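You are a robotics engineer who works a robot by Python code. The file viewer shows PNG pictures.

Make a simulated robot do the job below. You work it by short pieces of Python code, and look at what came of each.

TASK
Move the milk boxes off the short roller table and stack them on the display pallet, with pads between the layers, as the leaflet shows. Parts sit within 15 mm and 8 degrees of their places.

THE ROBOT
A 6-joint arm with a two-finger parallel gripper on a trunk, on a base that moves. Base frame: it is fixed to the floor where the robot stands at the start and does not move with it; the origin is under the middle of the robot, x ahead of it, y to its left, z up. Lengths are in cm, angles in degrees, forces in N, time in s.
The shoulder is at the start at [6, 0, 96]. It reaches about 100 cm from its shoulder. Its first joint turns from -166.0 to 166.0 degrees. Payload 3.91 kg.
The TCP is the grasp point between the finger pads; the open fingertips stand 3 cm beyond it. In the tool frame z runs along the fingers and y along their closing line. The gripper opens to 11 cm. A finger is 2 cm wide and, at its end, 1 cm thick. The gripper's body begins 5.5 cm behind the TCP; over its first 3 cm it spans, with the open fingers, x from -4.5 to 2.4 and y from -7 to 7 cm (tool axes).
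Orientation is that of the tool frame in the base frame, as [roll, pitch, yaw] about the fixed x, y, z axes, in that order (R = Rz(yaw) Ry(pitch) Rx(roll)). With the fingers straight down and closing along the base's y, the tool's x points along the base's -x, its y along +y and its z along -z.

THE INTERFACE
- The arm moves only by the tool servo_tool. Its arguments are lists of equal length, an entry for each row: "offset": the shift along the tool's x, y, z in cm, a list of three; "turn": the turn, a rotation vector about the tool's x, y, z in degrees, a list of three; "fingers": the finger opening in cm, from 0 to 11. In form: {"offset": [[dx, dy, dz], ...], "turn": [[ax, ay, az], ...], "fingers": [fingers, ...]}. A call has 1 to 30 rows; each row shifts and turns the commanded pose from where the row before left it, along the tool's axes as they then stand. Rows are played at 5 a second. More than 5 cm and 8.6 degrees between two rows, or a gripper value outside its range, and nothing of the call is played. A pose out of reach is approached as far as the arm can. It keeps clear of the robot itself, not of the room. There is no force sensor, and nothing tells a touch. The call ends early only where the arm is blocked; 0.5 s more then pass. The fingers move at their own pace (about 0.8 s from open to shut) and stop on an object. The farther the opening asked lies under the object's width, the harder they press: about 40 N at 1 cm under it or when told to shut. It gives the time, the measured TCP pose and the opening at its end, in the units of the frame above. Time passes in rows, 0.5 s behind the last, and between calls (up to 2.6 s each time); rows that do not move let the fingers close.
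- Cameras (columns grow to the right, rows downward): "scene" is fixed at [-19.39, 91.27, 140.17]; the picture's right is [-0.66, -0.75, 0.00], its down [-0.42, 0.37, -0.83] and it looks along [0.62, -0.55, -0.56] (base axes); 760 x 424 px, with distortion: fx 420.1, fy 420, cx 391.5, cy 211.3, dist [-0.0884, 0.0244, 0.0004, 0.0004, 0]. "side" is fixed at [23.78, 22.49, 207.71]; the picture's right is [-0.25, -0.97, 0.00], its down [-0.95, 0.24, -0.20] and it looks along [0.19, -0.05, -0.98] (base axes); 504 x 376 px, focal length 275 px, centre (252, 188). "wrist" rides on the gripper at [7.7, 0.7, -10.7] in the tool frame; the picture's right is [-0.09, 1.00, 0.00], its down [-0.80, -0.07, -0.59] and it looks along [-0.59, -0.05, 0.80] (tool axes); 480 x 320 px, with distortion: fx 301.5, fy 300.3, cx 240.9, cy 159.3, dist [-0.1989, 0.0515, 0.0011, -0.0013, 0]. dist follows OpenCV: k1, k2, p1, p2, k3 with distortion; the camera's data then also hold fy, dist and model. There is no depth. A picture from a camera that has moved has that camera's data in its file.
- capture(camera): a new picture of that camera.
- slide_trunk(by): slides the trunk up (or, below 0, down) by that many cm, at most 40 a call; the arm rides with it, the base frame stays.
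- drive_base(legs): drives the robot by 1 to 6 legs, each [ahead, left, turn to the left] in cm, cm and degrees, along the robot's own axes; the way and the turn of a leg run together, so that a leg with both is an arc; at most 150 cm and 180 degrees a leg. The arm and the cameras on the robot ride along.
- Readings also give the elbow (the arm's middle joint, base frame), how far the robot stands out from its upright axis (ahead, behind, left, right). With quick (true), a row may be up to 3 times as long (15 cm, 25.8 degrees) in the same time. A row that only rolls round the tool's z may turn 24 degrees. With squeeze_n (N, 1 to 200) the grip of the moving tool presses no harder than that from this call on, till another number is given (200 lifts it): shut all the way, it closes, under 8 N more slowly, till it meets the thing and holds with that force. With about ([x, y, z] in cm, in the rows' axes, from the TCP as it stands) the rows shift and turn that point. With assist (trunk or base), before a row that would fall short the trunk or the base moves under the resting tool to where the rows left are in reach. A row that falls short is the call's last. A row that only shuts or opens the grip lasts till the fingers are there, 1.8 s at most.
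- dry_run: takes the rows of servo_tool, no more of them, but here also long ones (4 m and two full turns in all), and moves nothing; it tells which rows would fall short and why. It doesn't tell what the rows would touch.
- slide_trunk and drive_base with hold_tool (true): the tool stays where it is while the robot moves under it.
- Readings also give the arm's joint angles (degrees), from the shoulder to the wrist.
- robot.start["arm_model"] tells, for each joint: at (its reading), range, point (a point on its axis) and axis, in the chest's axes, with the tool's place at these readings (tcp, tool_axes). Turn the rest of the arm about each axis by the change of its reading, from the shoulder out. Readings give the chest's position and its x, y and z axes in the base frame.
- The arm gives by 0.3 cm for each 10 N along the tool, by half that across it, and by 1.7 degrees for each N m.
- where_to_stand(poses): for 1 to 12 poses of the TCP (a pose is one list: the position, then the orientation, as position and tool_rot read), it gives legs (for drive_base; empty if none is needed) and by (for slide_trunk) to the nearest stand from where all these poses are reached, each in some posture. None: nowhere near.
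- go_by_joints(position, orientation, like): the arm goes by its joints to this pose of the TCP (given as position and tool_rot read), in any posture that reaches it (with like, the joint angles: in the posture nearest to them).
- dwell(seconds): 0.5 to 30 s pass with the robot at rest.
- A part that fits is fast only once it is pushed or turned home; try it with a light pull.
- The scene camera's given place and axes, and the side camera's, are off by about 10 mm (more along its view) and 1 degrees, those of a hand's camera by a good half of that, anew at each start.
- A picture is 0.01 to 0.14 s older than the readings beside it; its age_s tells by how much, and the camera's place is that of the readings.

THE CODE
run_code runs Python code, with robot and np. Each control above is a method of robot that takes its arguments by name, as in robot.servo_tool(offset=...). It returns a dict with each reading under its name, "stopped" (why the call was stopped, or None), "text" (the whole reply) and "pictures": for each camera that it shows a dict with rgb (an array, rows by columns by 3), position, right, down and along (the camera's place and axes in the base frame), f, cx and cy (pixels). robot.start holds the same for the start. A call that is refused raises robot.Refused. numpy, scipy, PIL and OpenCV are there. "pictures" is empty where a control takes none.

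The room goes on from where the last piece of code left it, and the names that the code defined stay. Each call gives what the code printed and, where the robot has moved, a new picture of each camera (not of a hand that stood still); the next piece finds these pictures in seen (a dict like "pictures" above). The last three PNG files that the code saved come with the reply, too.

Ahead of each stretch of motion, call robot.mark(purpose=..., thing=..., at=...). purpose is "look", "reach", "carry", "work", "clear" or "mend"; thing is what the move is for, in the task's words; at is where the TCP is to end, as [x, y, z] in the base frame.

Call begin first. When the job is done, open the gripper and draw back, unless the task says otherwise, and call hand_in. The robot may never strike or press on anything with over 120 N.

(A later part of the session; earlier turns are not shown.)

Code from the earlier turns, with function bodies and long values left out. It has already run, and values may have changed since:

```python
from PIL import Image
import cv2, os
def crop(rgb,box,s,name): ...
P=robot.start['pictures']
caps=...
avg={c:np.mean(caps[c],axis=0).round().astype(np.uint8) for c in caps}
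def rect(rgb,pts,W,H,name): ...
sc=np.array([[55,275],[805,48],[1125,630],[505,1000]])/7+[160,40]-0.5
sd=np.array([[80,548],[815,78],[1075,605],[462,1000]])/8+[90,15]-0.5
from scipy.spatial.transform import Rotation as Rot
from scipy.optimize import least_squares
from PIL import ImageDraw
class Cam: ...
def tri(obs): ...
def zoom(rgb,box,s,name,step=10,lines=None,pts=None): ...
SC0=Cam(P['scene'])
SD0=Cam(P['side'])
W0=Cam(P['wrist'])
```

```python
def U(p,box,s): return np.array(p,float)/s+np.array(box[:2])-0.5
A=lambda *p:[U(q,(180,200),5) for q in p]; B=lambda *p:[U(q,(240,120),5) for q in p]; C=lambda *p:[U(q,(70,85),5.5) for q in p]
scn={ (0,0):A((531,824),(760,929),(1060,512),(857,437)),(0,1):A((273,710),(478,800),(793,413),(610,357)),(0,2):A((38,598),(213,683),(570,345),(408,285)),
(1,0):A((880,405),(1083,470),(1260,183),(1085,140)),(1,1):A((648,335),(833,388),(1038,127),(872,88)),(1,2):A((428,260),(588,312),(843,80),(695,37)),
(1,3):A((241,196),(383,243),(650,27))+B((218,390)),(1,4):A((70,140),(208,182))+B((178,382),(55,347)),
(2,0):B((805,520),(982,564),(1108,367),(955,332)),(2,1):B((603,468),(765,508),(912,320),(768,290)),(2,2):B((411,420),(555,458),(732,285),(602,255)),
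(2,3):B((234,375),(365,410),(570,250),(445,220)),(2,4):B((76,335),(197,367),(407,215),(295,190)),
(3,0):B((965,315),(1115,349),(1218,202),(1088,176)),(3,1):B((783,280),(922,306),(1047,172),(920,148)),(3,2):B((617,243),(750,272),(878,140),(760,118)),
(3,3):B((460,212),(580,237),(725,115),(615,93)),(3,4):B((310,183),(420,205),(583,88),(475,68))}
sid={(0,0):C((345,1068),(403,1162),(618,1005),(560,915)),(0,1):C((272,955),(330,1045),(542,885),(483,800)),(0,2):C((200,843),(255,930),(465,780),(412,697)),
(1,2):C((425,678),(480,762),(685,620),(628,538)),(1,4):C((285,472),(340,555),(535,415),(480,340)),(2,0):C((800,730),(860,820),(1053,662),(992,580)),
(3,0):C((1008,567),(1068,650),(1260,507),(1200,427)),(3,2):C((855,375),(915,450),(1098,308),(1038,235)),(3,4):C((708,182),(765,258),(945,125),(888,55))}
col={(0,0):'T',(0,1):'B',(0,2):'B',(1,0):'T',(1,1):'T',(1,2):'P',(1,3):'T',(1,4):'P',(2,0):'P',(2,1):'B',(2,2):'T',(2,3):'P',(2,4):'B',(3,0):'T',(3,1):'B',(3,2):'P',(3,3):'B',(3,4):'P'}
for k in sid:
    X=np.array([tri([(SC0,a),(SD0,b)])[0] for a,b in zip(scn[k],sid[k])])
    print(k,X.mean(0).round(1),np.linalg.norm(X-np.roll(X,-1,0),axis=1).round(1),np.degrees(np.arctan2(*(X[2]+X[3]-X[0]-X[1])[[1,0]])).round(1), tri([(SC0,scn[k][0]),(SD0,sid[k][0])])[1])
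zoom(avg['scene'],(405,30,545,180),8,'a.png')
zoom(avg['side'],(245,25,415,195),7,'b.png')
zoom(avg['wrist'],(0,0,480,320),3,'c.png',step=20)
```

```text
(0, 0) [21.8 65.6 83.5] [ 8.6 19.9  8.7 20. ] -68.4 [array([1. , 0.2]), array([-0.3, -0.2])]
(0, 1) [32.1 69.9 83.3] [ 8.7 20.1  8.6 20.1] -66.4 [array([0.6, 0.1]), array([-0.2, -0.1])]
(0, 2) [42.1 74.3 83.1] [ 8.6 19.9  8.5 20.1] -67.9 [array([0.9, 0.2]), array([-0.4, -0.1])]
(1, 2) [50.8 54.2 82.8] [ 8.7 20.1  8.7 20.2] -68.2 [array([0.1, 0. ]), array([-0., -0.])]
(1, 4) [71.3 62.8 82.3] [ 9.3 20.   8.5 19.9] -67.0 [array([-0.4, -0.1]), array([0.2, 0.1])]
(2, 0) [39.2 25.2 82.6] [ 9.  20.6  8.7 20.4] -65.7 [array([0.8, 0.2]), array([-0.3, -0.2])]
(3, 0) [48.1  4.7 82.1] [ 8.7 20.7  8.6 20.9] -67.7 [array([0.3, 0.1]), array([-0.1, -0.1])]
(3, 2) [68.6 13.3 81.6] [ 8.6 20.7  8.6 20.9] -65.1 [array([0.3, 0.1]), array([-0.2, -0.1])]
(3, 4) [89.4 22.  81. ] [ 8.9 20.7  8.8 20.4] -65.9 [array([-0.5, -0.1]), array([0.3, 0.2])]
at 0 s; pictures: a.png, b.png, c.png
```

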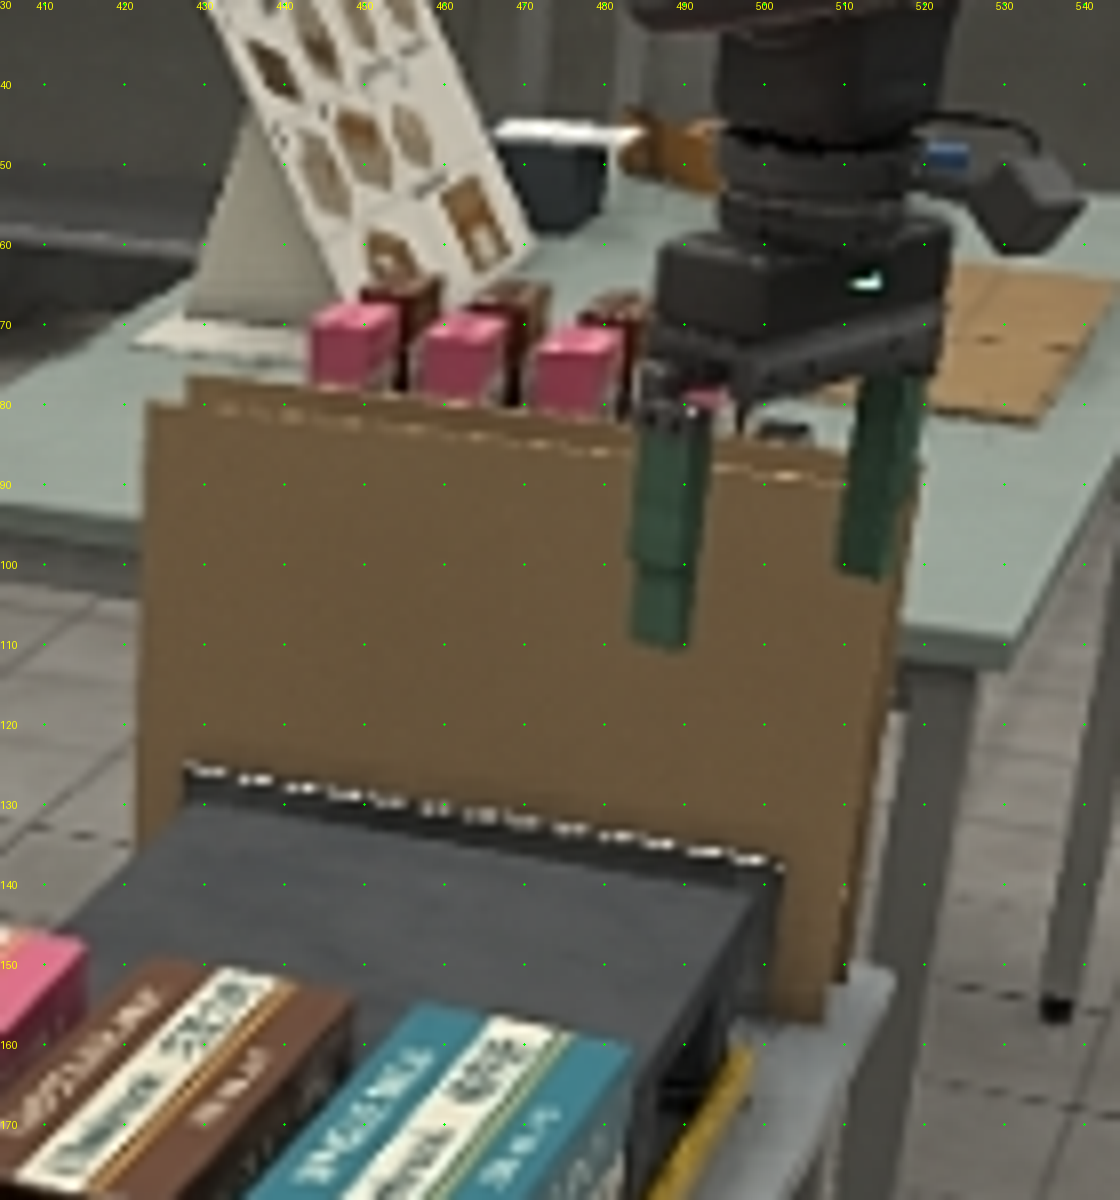

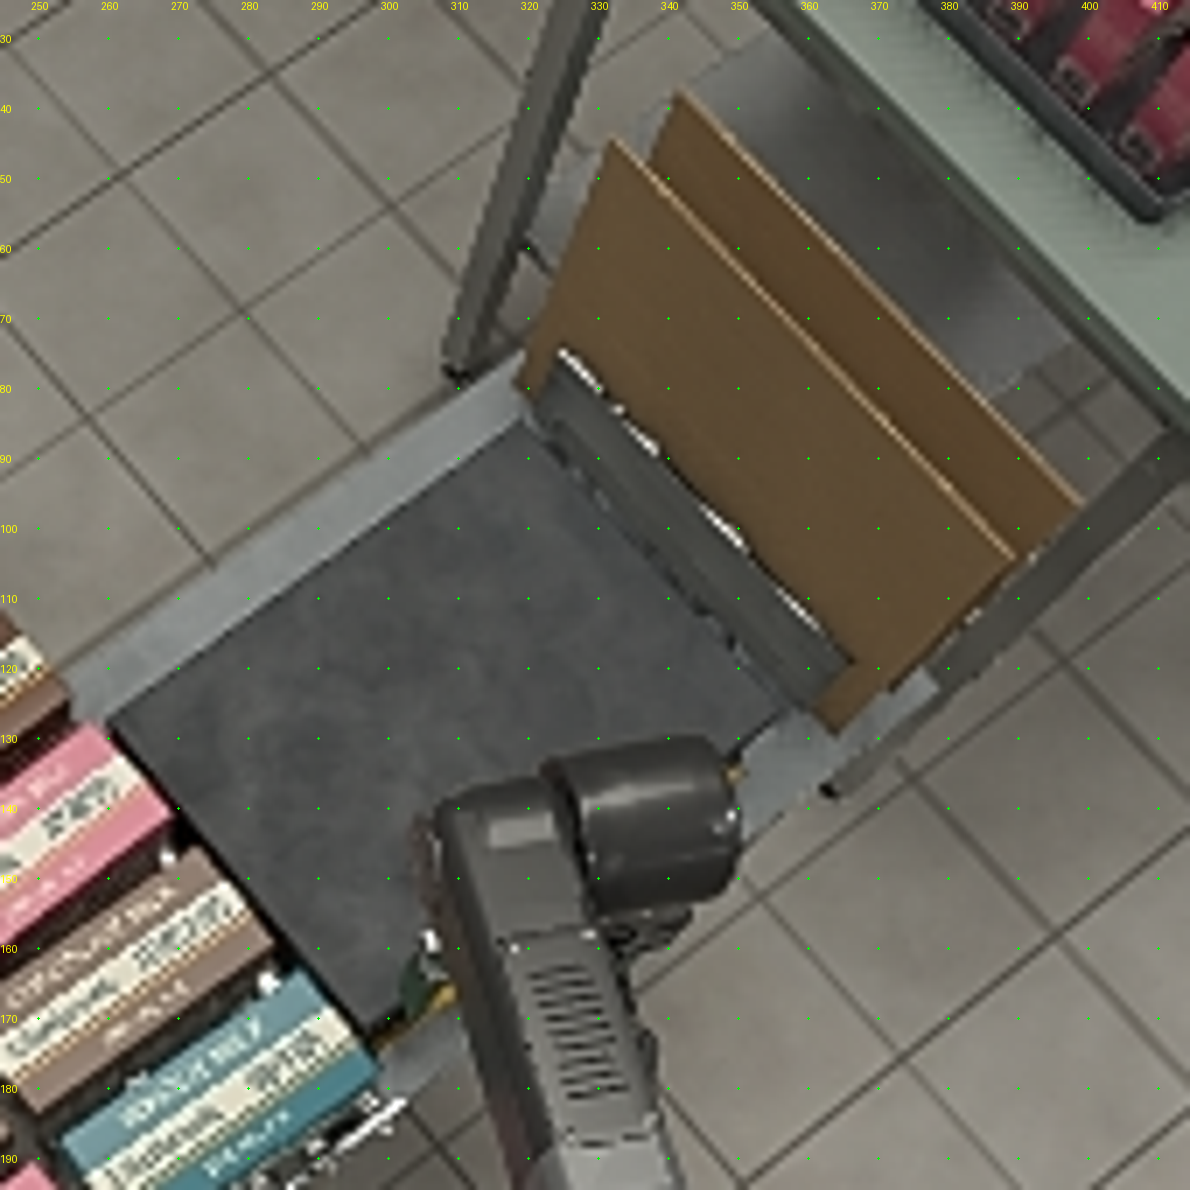

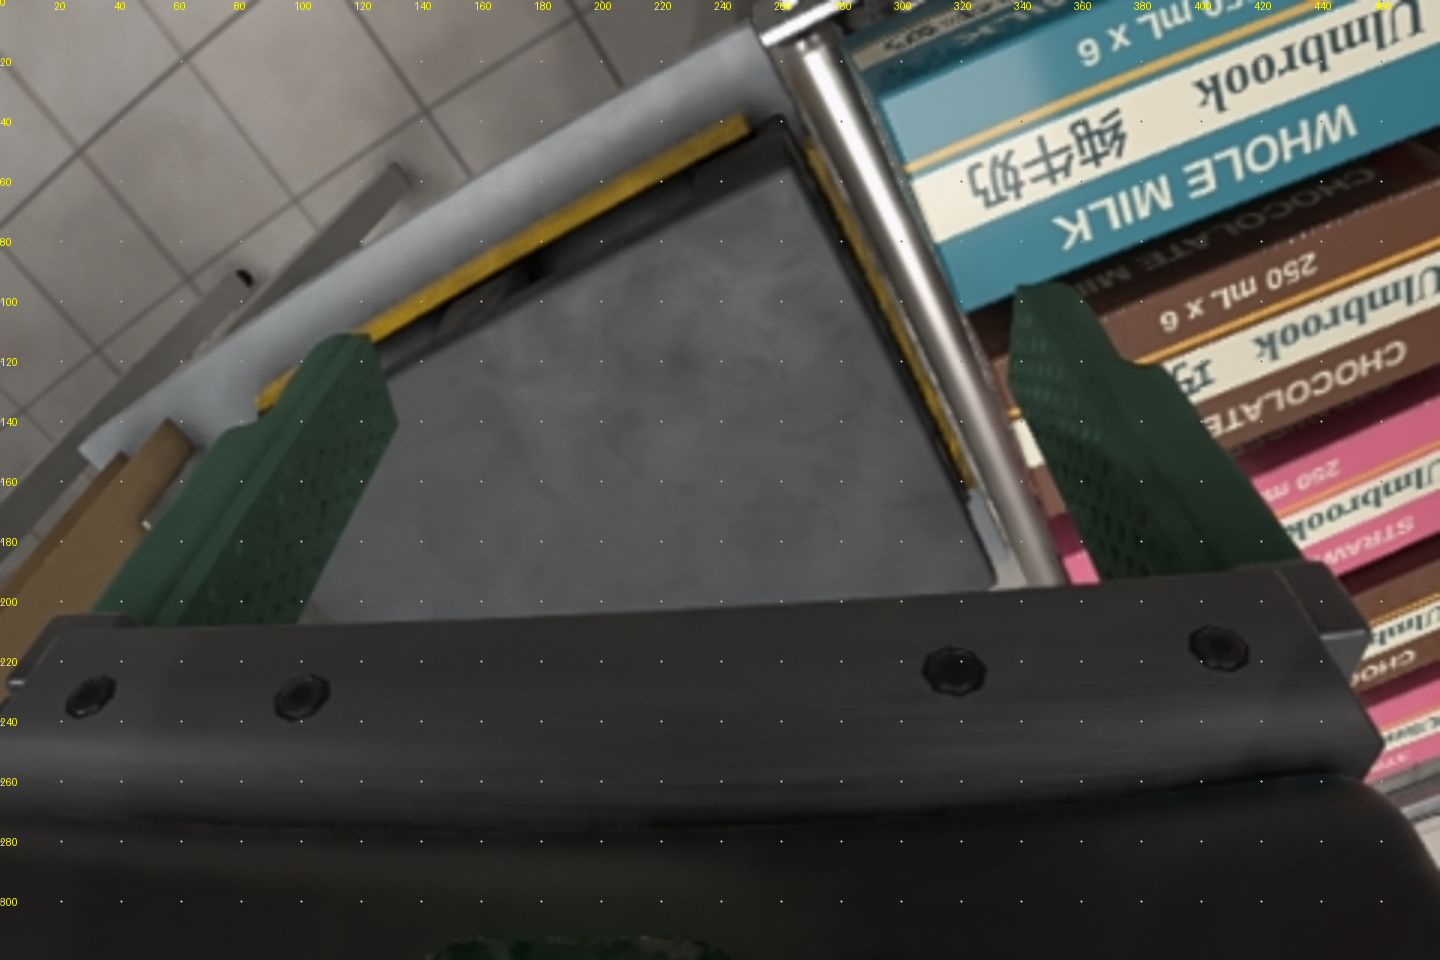

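```python
def pose(r): return np.array(r['position'],float), Rot.from_euler('xyz',r['tool_rot'],degrees=True).as_matrix()
p0,R0=pose(robot.start)
MT=R0.T@(W0.pos-p0); MR=W0.R@R0   # nominal mount in tool frame
print(MT,MR.round(4))
import copy
def wcam(p,R,v):
    c=copy.copy(W0); c.pos=p+R@(MT+v[:3]); c.R=MR@Rot.from_rotvec(np.radians(v[3:6])).as_matrix().T@R.T; return c
def rectpts(x,y,a,L,W,z):
    u=np.array([np.cos(np.radians(a)),np.sin(np.radians(a)),0]); v=np.array([-u[1],u[0],0]); c=np.array([x,y,z])
    return np.array([c-u*L/2+v*W/2,c-u*L/2-v*W/2,c+u*L/2-v*W/2,c+u*L/2+v*W/2])
par={'sc':np.zeros(6),'sd':np.zeros(6),'wr':np.zeros(6),'dim':np.array([20,8.7,11,82.5]),'pal':np.array([66,-18,-67,40,30,65.])}
for k in scn:
    X=SC0.onz(scn[k],82.5); par[k]=np.r_[X.mean(0)[:2],-67]
S8=lambda p:U(p,(405,30),8); D7=lambda p:U(p,(245,25),7); W3=lambda p:U(p,(0,0),3)
views={'w0':(p0,R0)}
obs=[]  # (cam, fn(par)->xyz, uv, sigma)
def boxc(k,i,bot=False): return lambda q: rectpts(*q[k],q['dim'][0],q['dim'][1],q['dim'][3]-bot*q['dim'][2])[i]
def palc(i): return lambda q: rectpts(*q['pal'])[i]
def toolpt(p,R,t): return lambda q: p+R@np.array(t,float)
def free(n,x0):
    if n not in par: par[n]=np.array(x0,float)
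    return lambda q:q[n]
for k in scn:
    for i in range(4): obs.append(('sc',boxc(k,i),scn[k][i],0.5))
for k in sid:
    for i in range(4): obs.append(('sd',boxc(k,i),sid[k][i],0.5))
for k,i,uv in [((0,2),0,(110,812)),((0,2),1,(280,885)),((0,1),0,(333,918)),((0,1),1,(527,1003)),((1,4),0,(128,325)),((1,4),1,(250,372))]:
    obs.append(('sc',boxc(k,i,True),A(uv)[0],1.0))
for i,uv in enumerate([(110,718),(365,1030),(785,712),(522,420)]): obs.append(('sd',palc(i),D7(uv),0.7))
obs+= [('sc',palc(3),S8((187,808)),0.7),('sc',palc(2),S8((762,895)),0.7),('w0',palc(1),W3((790,163)),1.5)]
obs+= [('w0',boxc((3,0),2),W3((880,100)),1),('w0',boxc((3,0),3),W3((965,316)),1)]
for t,uv in [((1,-5.5,3),(375,342)),((-1,-5.5,3),(398,425)),((1,5.5,3),(1015,287)),((-1,5.5,3),(1008,380))]: obs.append(('w0',toolpt(p0,R0,t),W3(uv),2))
obs+=[('sc',toolpt(p0,R0,(0,6.5,3)),S8((655,648)),0.7),('sc',toolpt(p0,R0,(0,-5.5,3)),S8((858,577)),0.7)]
obs+=[('sd',free('pAtb',[90,-35,90]),D7((611,140)),.5),('sc',free('pAtb',0),S8((147,402)),.5),
      ('sd',free('pBtb',[90,-35,90]),D7((679,92)),.5),('sc',free('pBtb',0),S8((188,377)),.5),
      ('sd',free('pBtf',[60,-55,90]),D7((1083,505)),.5),('sc',free('pBtf',0),S8((922,463)),.5),
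      ('sd',free('pAbf',[60,-45,60]),D7((835,735)),.5),('sc',free('pAbf',0),S8((823,1022)),.5),('w0',free('pAbf',0),W3((168,420)),1.5),
      ('sd',free('tabRF',[60,-55,60]),D7((938,692)),.7),('sc',free('tabRF',0),S8((893,975)),.7),('w0',free('tabRF',0),W3((80,447)),1.5),
      ('sd',free('rkb',[80,-35,70]),D7((560,350)),.7),('sc',free('rkb',0),S8((185,765)),.7),
      ('sd',free('rkf',[60,-45,70]),D7((855,660)),.7),('sc',free('rkf',0),S8((785,865)),.7),
      ('sd',free('foot',[60,-85,0]),D7((828,792)),.7),('sc',free('foot',0),S8((1056,1015)),.7),('w0',free('foot',0),W3((245,277)),1.5)]
extra=[lambda q:[(q['foot'][2]-0.5)/0.5,(q['pBtb'][2]-q['pBtf'][2])/0.2]]
def cams(q):
    d={'sc':SC0.moved(q['sc']),'sd':SD0.moved(q['sd'])}
    for n,(p,R) in views.items(): d[n]=wcam(p,R,q['wr'])
    return d
def solve(verbose=True):
    keys=list(par); sz=[len(par[k]) for k in keys]; ix=np.cumsum([0]+sz)
    un=lambda x:{k:x[ix[i]:ix[i+1]] for i,k in enumerate(keys)}
    def res(x):
        q=un(x); cs=cams(q); r=[]
        for c,f,uv,s in obs: r.append((cs[c].proj(f(q))[0]-uv)/s)
        r+= [q['sc']/[1,1,1,.7,.7,.7],q['sd']/[.8,.8,1.3,.7,.7,.7],q['wr']/[.4,.4,.4,.45,.45,.45]]
        for e in extra: r.append(np.atleast_1d(e(q)))
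        return np.concatenate(r)
    s=least_squares(res,np.concatenate([par[k] for k in keys]),loss='soft_l1',f_scale=1.5)
    par.update(un(s.x)); sd=un(np.sqrt(np.diag(np.linalg.pinv(s.jac.T@s.jac))))
    if verbose:
        for k in keys: print(k,par[k].round(2),sd[k].round(2))
        r=s.fun[:2*len(obs)].reshape(-1,2)
        print('rms',np.sqrt((r**2).mean()),[(i,obs[i][0],r[i].round(1)) for i in range(len(obs)) if np.abs(r[i]).max()>2.2])
np.set_printoptions(suppress=True,linewidth=160)
solve()
```

```text
[  7.8112607    0.73749807 -10.74114067] [[-0.09    0.9959  0.0019]
 [-0.8004 -0.0712 -0.5953]
 [-0.5927 -0.0551  0.8035]]
sc [-0.72  0.39  1.   -0.53 -1.41  0.26] [0.72 0.77 0.37 0.11 0.11 0.3 ]
sd [ 0.16  1.15  0.98  0.16 -0.15  0.32] [0.54 0.58 0.8  0.25 0.25 0.31]
wr [-0.38  0.62  0.1   0.39 -0.1   0.12] [0.12 0.11 0.15 0.32 0.32 0.3 ]
dim [19.73  8.46 11.07 86.74] [0.15 0.07 0.18 0.22]
pal [ 74.77 -18.89 -66.74  40.15  30.36  74.77] [0.4  0.34 0.45 0.55 0.38 0.47]
(0, 0) [ 22.01  66.24 -68.07] [0.44 0.54 0.39]
(0, 1) [ 32.12  70.53 -65.86] [0.44 0.56 0.4 ]
(0, 2) [ 41.96  74.83 -67.79] [0.46 0.59 0.42]
(1, 0) [ 30.68  46.3  -65.46] [0.33 0.4  0.43]
(1, 1) [ 40.54  50.7  -64.54] [0.35 0.42 0.46]
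(1, 2) [ 50.48  55.04 -68.11] [0.37 0.45 0.44]
(1, 3) [ 60.62  59.27 -67.55] [0.43 0.49 0.52]
(1, 4) [ 70.45  63.57 -66.62] [0.47 0.54 0.53]
(2, 0) [ 39.2   26.61 -66.08] [0.24 0.27 0.45]
(2, 1) [ 49.25  30.8  -65.23] [0.27 0.3  0.49]
(2, 2) [ 59.1   35.23 -66.75] [0.32 0.34 0.53]
(2, 3) [ 69.02  39.49 -68.17] [0.38 0.38 0.56]
(2, 4) [ 78.98  43.8  -67.3 ] [0.46 0.43 0.59]
(3, 0) [ 47.76   6.8  -68.26] [0.15 0.15 0.46]
(3, 1) [ 57.67  11.2  -67.96] [0.26 0.24 0.54]
(3, 2) [ 67.7   15.41 -65.72] [0.28 0.25 0.51]
(3, 3) [ 77.49  19.83 -66.22] [0.38 0.32 0.63]
(3, 4) [ 87.57  24.05 -66.26] [0.42 0.35 0.58]
pAtb [104.95 -35.57  93.79] [0.67 0.58 0.38]
pBtb [107.53 -41.32  93.6 ] [0.7  0.62 0.33]
pBtf [ 71.53 -57.35  93.59] [0.5  0.65 0.33]
pAbf [ 69.02 -51.32  65.37] [0.49 0.67 0.55]
tabRF [ 70.87 -60.89  64.62] [0.6  0.88 0.69]
rkb [101.9  -36.23  74.23] [0.77 0.71 0.61]
rkf [ 71.91 -50.32  73.65] [0.58 0.75 0.59]
foot [ 82.63 -83.28   1.14] [0.77 1.31 0.75]
rms 7.174935529926481 [(108, 'sc', array([ 2.1, -2.2])), (145, 'sd', array([ 2.6, -0.1])), (146, 'sc', array([-44.7, 114.6]))]
at 0 s; pictures: none, as the robot has not moved
```

```python
obs.pop(146); solve()
def boxlines(c,x,y,a,z,L=None,W=None,H=None,full=False):
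    L=L or par['dim'][0]; W=W or par['dim'][1]; H=H or par['dim'][2]
    T=rectpts(x,y,a,L,W,z); Bm=T-[0,0,H]
    seg=lambda a,b: c.proj(np.linspace(a,b,8))
    ls=[seg(T[i],T[(i+1)%4]) for i in range(4)]
    if full: ls+=[seg(Bm[i],Bm[(i+1)%4]) for i in range(4)]+[seg(T[i],Bm[i]) for i in range(4)]
    return ls
cs=cams(par)
def alll(c): 
    l=sum([boxlines(c,*par[k],par['dim'][3]) for k in scn],[]); p=par['pal']
    return l+boxlines(c,p[0],p[1],p[2],p[5],p[3],p[4])
zoom(avg['scene'],(180,100,520,424),4,'a.png',step=0,lines=alll(cs['sc']))
zoom(avg['side'],(70,60,380,315),4.5,'b.png',step=0,lines=alll(cs['sd']))
p=par['pal']
zoom(avg['wrist'],(0,0,480,320),3,'c.png',step=0,lines=sum([boxlines(cs['w0'],*par[(3,k)],par['dim'][3]) for k in range(5)],[])+boxlines(cs['w0'],p[0],p[1],p[2],p[5],p[3],p[4]))
```

```text
sc [-0.02 -0.24  0.65 -0.6  -1.39  0.18] [0.66 0.72 0.35 0.1  0.11 0.28]
sd [ 0.27  0.37 -0.1   0.46 -0.18  0.31] [0.54 0.49 0.72 0.22 0.25 0.29]
wr [-0.36  0.49  0.07 -0.06 -0.07  0.03] [0.12 0.1  0.15 0.28 0.31 0.3 ]
dim [19.55  8.38 10.95 86.99] [0.14 0.07 0.17 0.2 ]
pal [ 74.21 -18.44 -66.82  39.45  29.96  75.37] [0.38 0.32 0.44 0.51 0.36 0.45]
(0, 0) [ 22.22  65.74 -68.11] [0.41 0.5  0.38]
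(0, 1) [ 32.22  69.97 -65.88] [0.42 0.52 0.39]
(0, 2) [ 41.95  74.22 -67.81] [0.44 0.54 0.41]
(1, 0) [ 30.79  45.98 -65.51] [0.31 0.37 0.42]
(1, 1) [ 40.55  50.33 -64.58] [0.33 0.39 0.45]
(1, 2) [ 50.39  54.61 -68.15] [0.35 0.41 0.44]
(1, 3) [ 60.41  58.79 -67.56] [0.41 0.45 0.51]
(1, 4) [ 70.16  63.04 -66.64] [0.45 0.49 0.53]
(2, 0) [ 39.21  26.45 -66.14] [0.23 0.25 0.44]
(2, 1) [ 49.17  30.6  -65.28] [0.26 0.28 0.48]
(2, 2) [ 58.92  34.98 -66.79] [0.31 0.31 0.53]
(2, 3) [ 68.73  39.19 -68.2 ] [0.37 0.35 0.55]
(2, 4) [ 78.58  43.45 -67.32] [0.44 0.4  0.59]
(3, 0) [ 47.69   6.81 -68.26] [0.15 0.14 0.45]
(3, 1) [ 57.51  11.14 -68.02] [0.25 0.23 0.53]
(3, 2) [ 67.4   15.34 -65.79] [0.27 0.23 0.5 ]
(3, 3) [ 77.13  19.69 -66.26] [0.37 0.3  0.63]
(3, 4) [ 87.06  23.89 -66.33] [0.4  0.32 0.57]
pAtb [103.9  -34.88  94.15] [0.62 0.55 0.36]
pBtb [106.38 -40.49  94.01] [0.64 0.58 0.32]
pBtf [ 70.85 -56.23  94.01] [0.46 0.59 0.31]
pAbf [ 68.36 -50.17  66.2 ] [0.47 0.62 0.52]
tabRF [ 70.16 -59.51  65.48] [0.56 0.81 0.65]
rkb [100.86 -35.46  74.87] [0.73 0.67 0.58]
rkf [ 71.23 -49.28  74.35] [0.54 0.69 0.56]
foot [ 82.9  -81.13   0.51] [0.72 0.81 0.5 ]
rms 0.5673326765012037 []
at 0 s; pictures: a.png, b.png, c.png
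```

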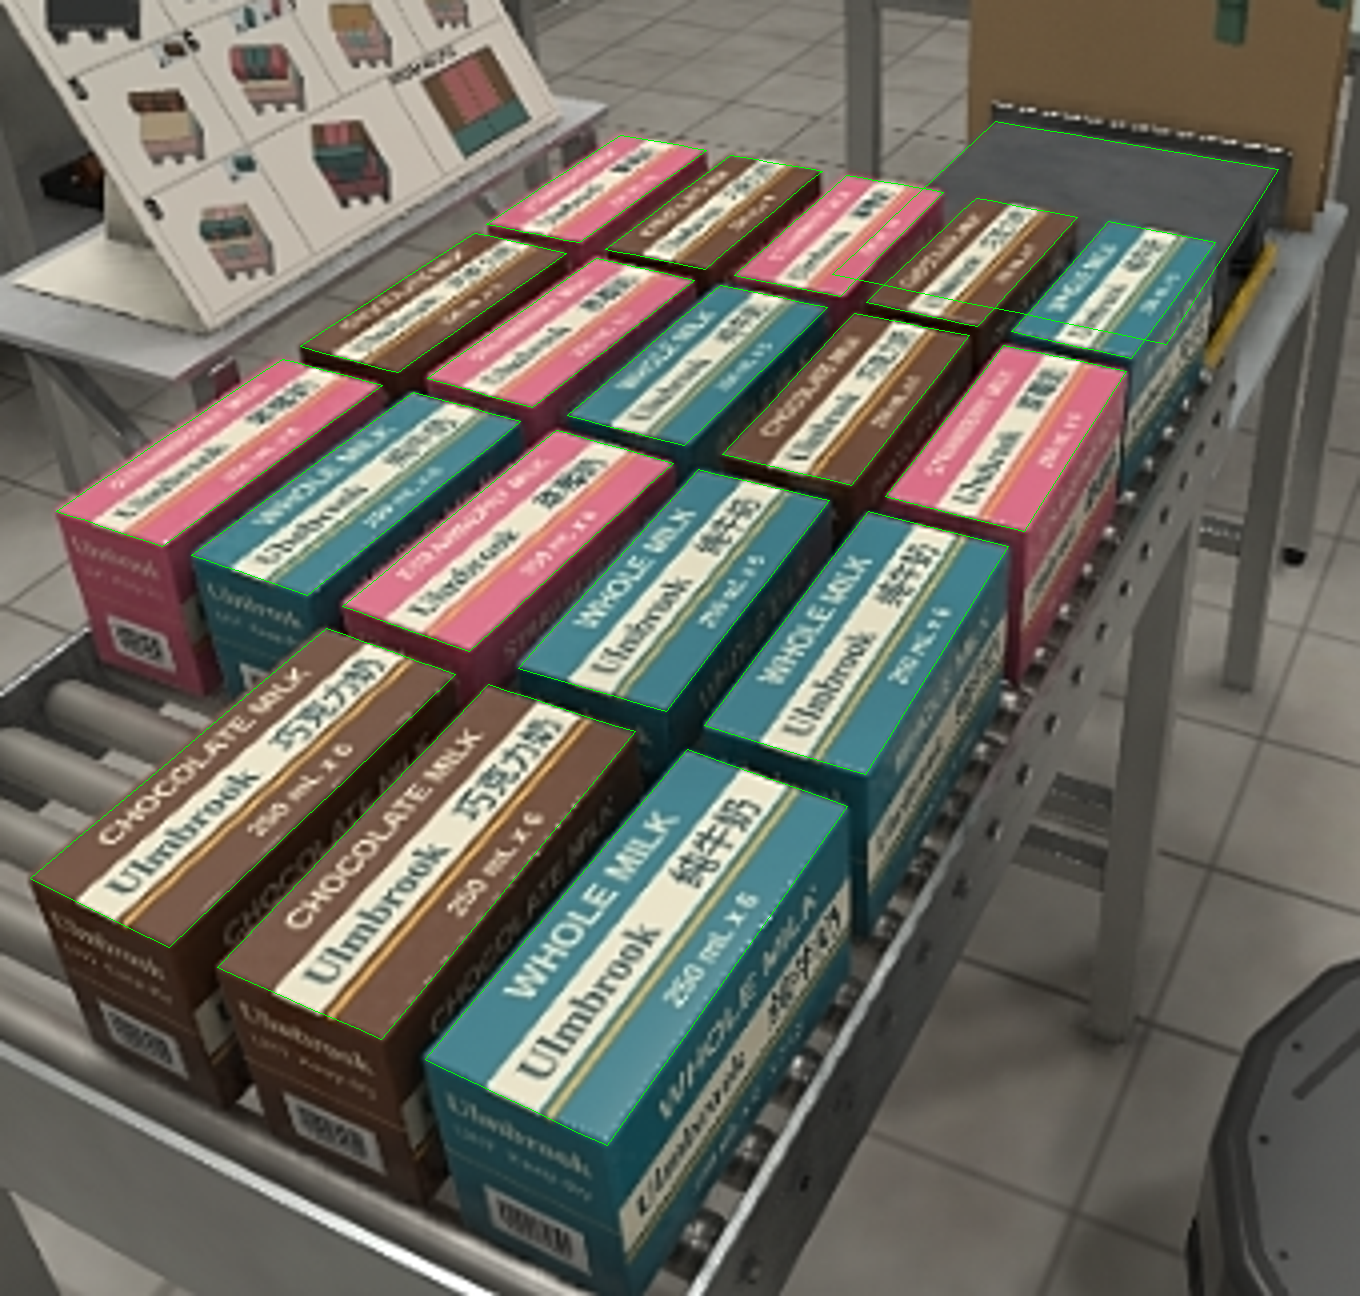

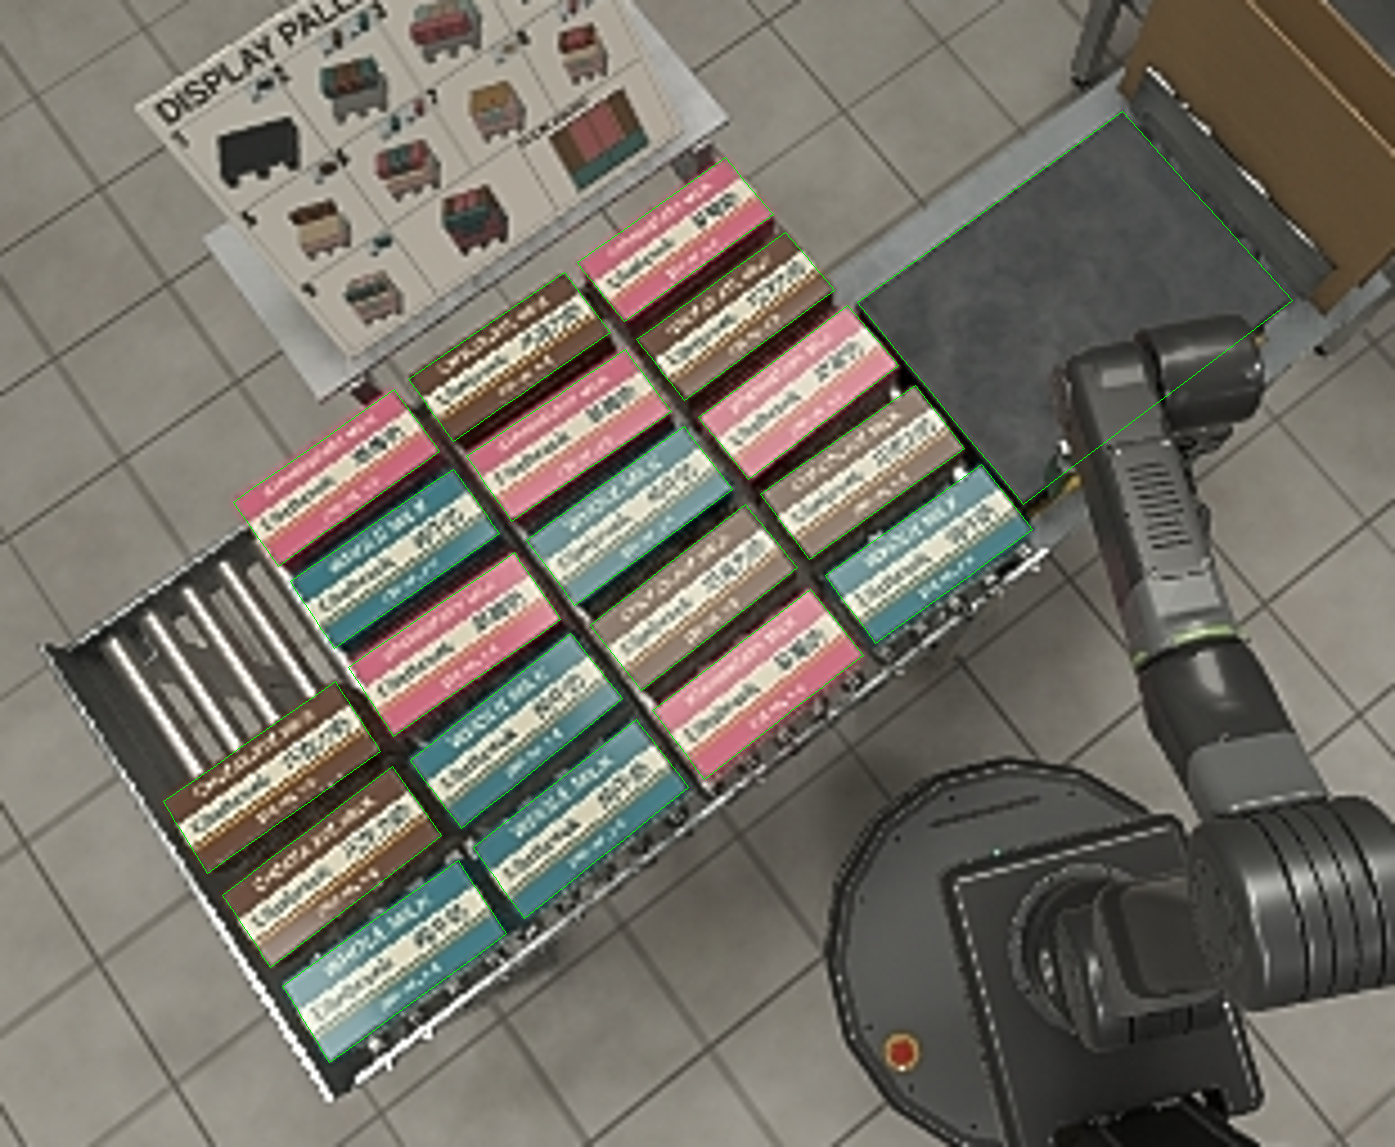

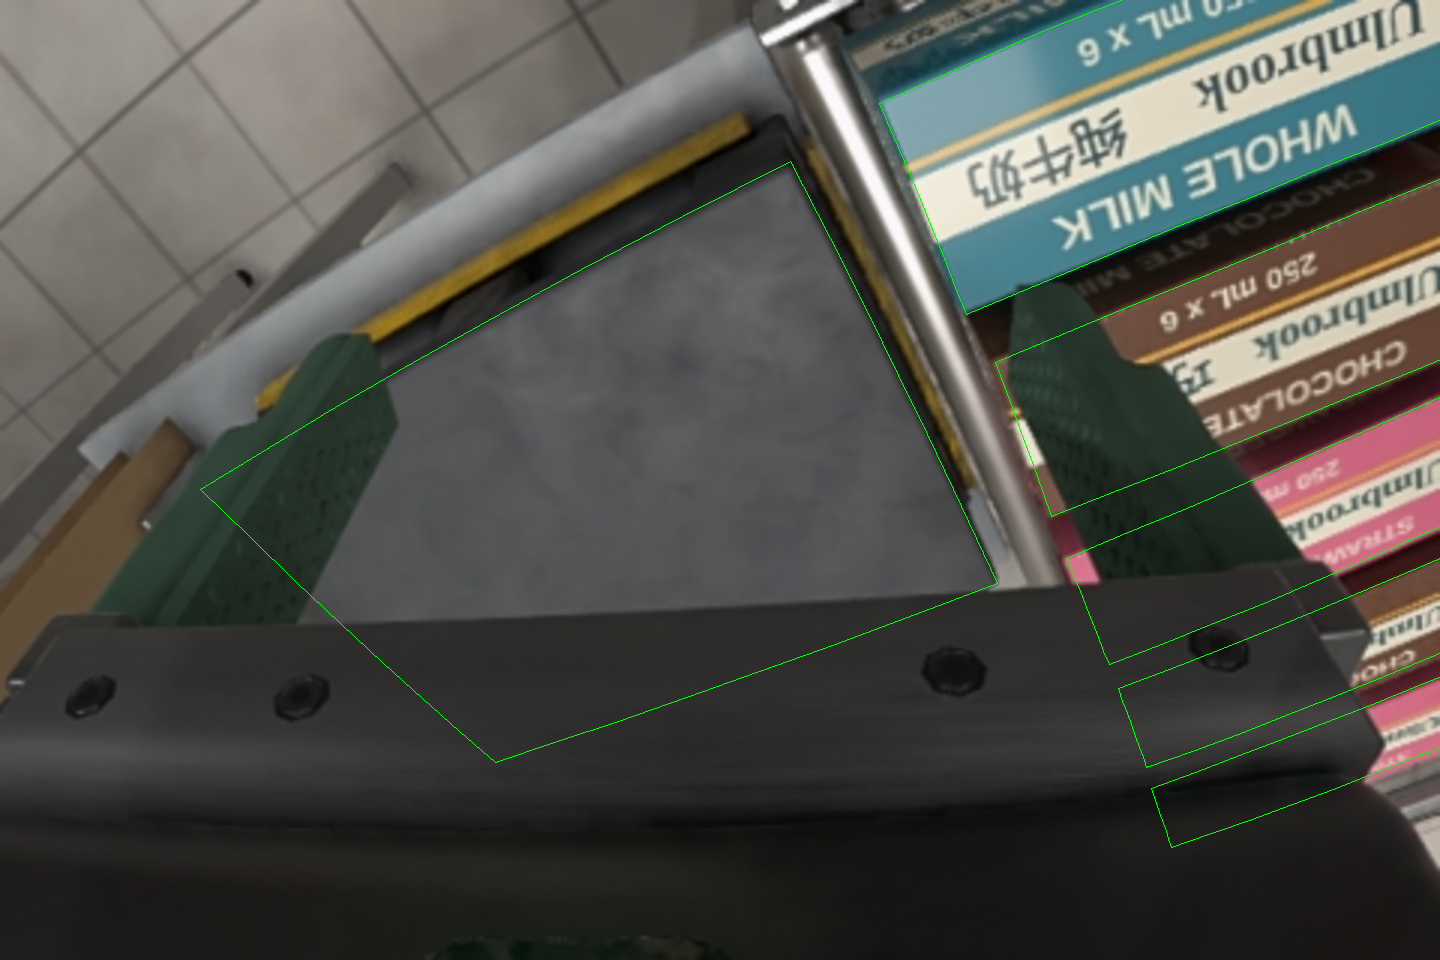

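```python
wc=wcam(np.zeros(3),np.eye(3),par['wr'])
def onx(uv,x):
    d=wc.ray(uv)[0]; return (wc.pos+d*(x-wc.pos[0])/d[0]).round(2)
zoom(avg['wrist'],(320,80,460,200),9,'a.png'); zoom(avg['wrist'],(20,100,150,215),9,'b.png')
for uv in [(1015,287),(1062,283),(1080,297),(1120,358),(1162,368),(1310,562),(375,342),(335,335),(258,420),(228,428),(92,610)]: print(uv,onx(W3(uv),1))
LF=np.array([tri([(cs['sc'],a),(cs['sd'],b)])[0] for a,b in zip(sc,sd)]); print(LF.round(1),np.linalg.norm(LF-np.roll(LF,-1,0),axis=1))
ang=-66.8; uu=np.array([np.cos(np.radians(ang)),np.sin(np.radians(ang)),0]); vv=np.array([-uu[1],uu[0],0]); zz=np.array([0,0,1.])
def uvz(X): X=np.array(X,float)-[*par['pal'][:2],0]; return np.stack([X@uu,X@vv,X@zz],-1)
print(uvz(LF).round(1))
for k in scn: print(k,col[k],uvz([*par[k][:2],0]).round(1)[:2], round(np.hypot(par[k][0]-6,par[k][1]),1))
for k in ['pAtb','pBtb','pBtf','pAbf','rkb','rkf','tabRF']: print(k,uvz(par[k]).round(1))
print('robot',uvz([0,0,0]).round(1))
```

```text
(1015, 287) [1.   5.45 2.81]
(1062, 283) [1.   6.27 2.87]
(1080, 297) [1.   6.4  2.31]
(1120, 358) [1.   6.32 0.29]
(1162, 368) [ 1.    6.83 -0.05]
(1310, 562) [ 1.    6.9  -4.17]
(375, 342) [ 1.   -5.37  2.75]
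(335, 335) [ 1.   -6.31  3.22]
(258, 420) [ 1.   -6.59  0.48]
(228, 428) [ 1.   -7.05  0.33]
(92, 610) [ 1.   -7.09 -3.68]
[[ 95.4  64.7 114.9]
 [111.7  26.1 114.9]
 [ 97.7  19.8  88.2]
 [ 81.3  59.   88.9]] [41.91285027 30.77158078 42.54528138 30.06531916]
[[-68.1  52.2 114.9]
 [-26.1  52.  114.9]
 [-25.9  36.6  88.2]
 [-68.4  37.   88.9]]
(0, 0) T [-97.9 -14.6] 67.7
(0, 1) B [-97.8  -3.8] 74.7
(0, 2) B [-97.9   6.9] 82.5
(1, 0) T [-76.3 -14.5] 52.2
(1, 1) T [-76.5  -3.8] 61.0
(1, 2) P [-76.5   6.9] 70.4
(1, 3) T [-76.4  17.7] 80.1
(1, 4) P [-76.5  28.4] 89.9
(2, 0) P [-55.  -14.5] 42.5
(2, 1) B [-54.9  -3.7] 52.9
(2, 2) T [-55.1   7. ] 63.4
(2, 3) P [-55.1  17.7] 74.0
(2, 4) B [-55.2  28.4] 84.6
(3, 0) T [-33.7 -14.4] 42.2
(3, 1) B [-33.8  -3.7] 52.7
(3, 2) P [-33.7   7. ] 63.3
(3, 3) B [-33.9  17.7] 73.8
(3, 4) P [-33.8  28.5] 84.5
pAtb [26.8 20.8 94.2]
pBtb [32.9 20.9 94. ]
pBtf [ 33.4 -18.   94. ]
pAbf [ 26.9 -17.9  66.2]
rkb [26.1 17.8 74.9]
rkf [ 27.2 -14.9  74.3]
tabRF [ 36.2 -19.9  65.5]
robot [-46.2 -60.9   0. ]
at 0 s; pictures: a.png, b.png
```

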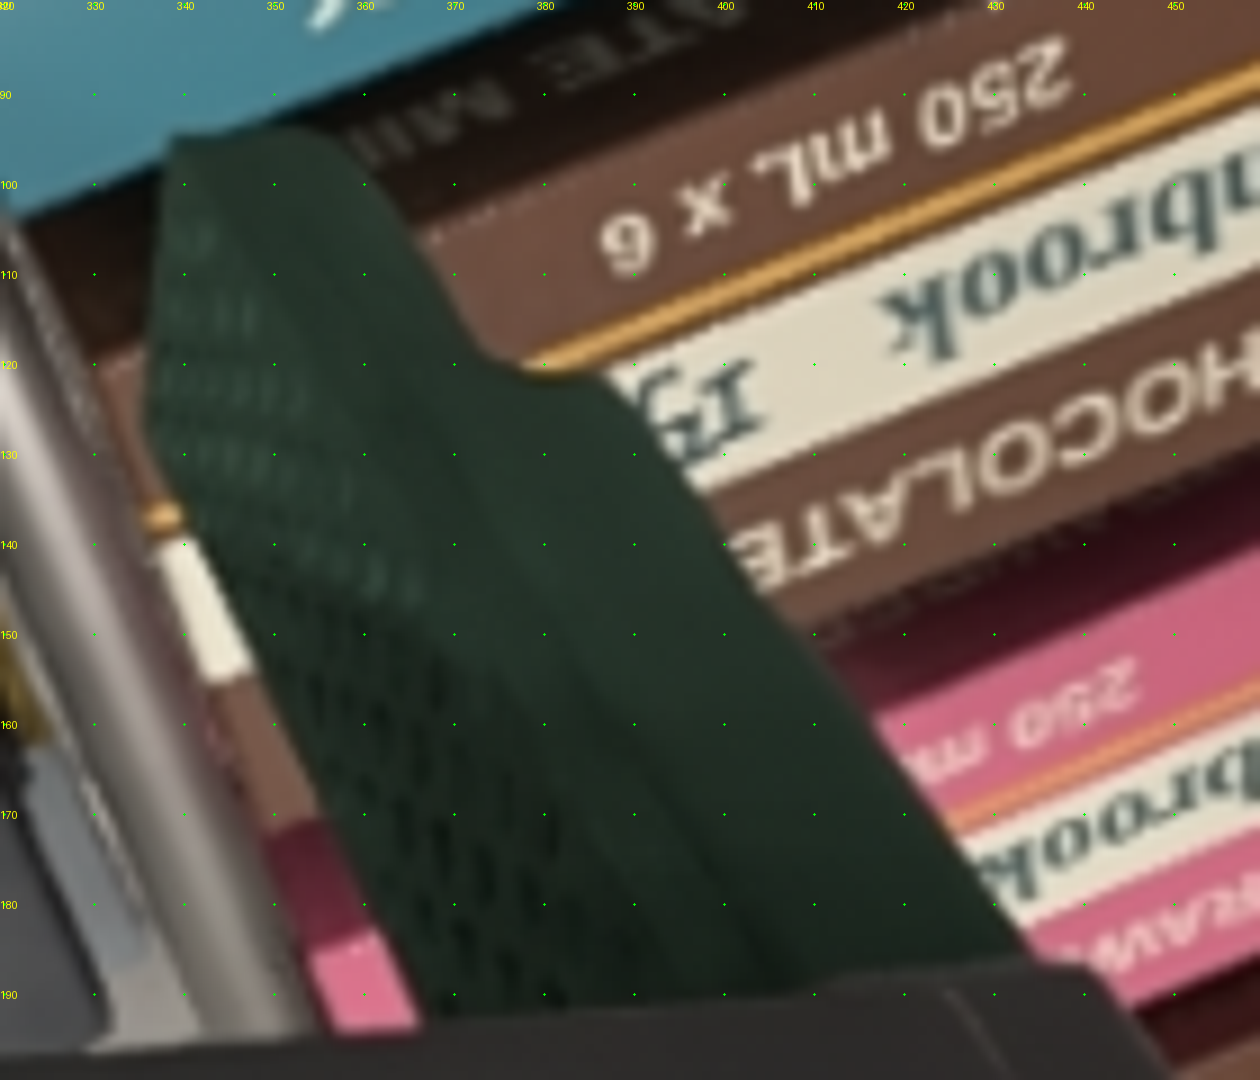

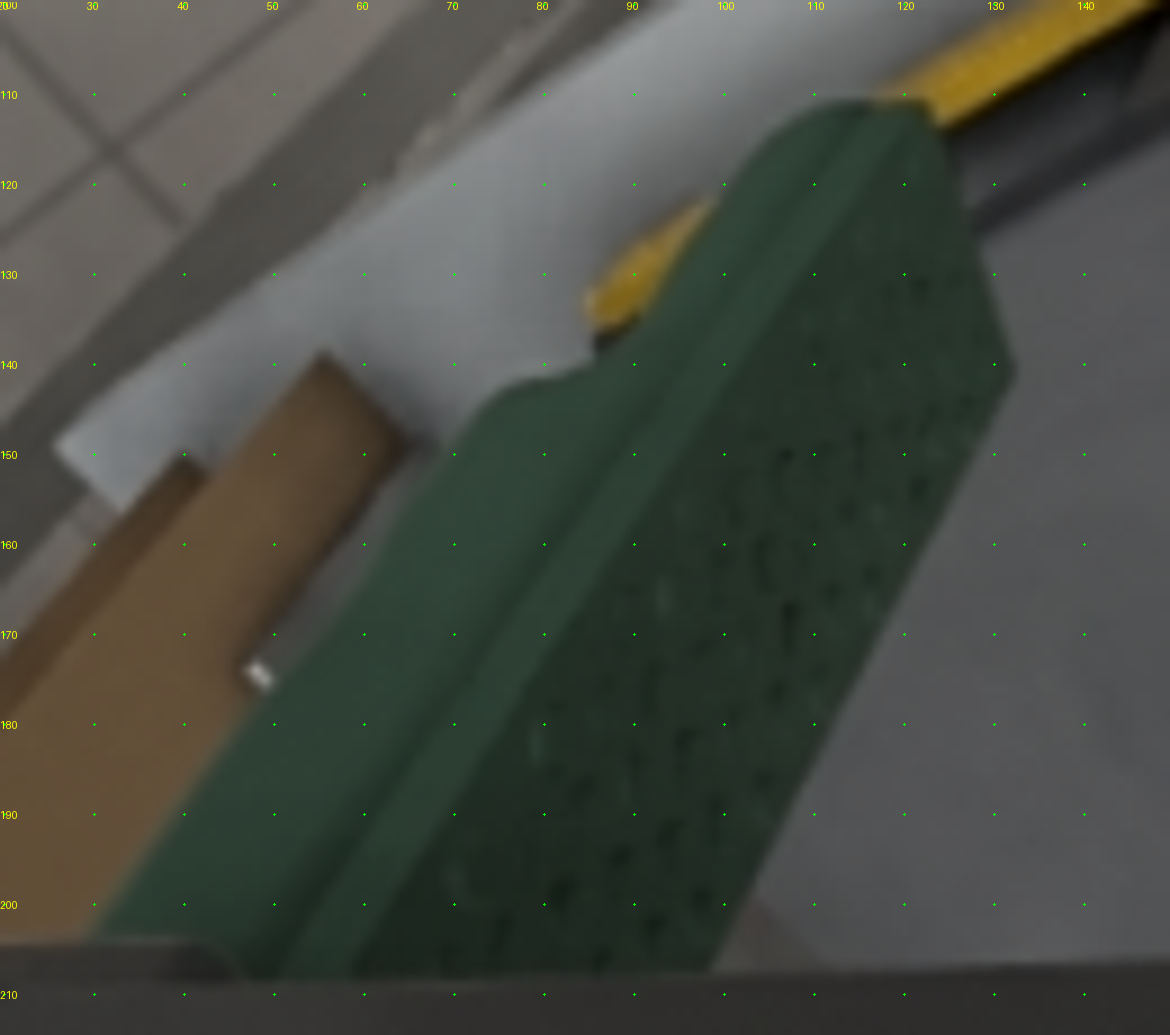

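```python
zoom(avg['scene'],(340,140,700,424),4,'a.png')
zoom(avg['side'],(130,150,400,376),5,'b.png')
for uv in [(458,358),(490,271),(503,239),(537,156)]: print(uv,uvz(cs['sc'].onz(uv,0)).round(1))
for uv in [(149,300),(302,182),(143,303),(79,203)]: print('rail',uvz(cs['sd'].onz(uv,78)).round(1))
for z in (72,75,78): print('chest',z,cs['sd'].onz([(280.5,254.5),(331,241)],z).round(1),cs['sc'].onz([(537,262)],z).round(1))
```

```text
(458, 358) [[-26.6 -19.    0. ]]
(490, 271) [[ 32.1 -17.2   0. ]]
(503, 239) [[ 62.5 -17.    0. ]]
(537, 156) [[185.3 -17.    0. ]]
rail [[-110.2  -21.    78. ]]
rail [[-21.8 -20.8  78. ]]
rail [[-113.   -20.4   78. ]]
rail [[-113.    36.1   78. ]]
chest 72 [[ 15.9  12.   72. ]
 [ 16.  -13.3  72. ]] [[18.7  7.9 72. ]]
chest 75 [[ 16.   12.3  75. ]
 [ 16.2 -12.5  75. ]] [[17.1 11.6 75. ]]
chest 78 [[ 16.2  12.5  78. ]
 [ 16.4 -11.7  78. ]] [[15.4 15.2 78. ]]
at 0 s; pictures: a.png, b.png
```

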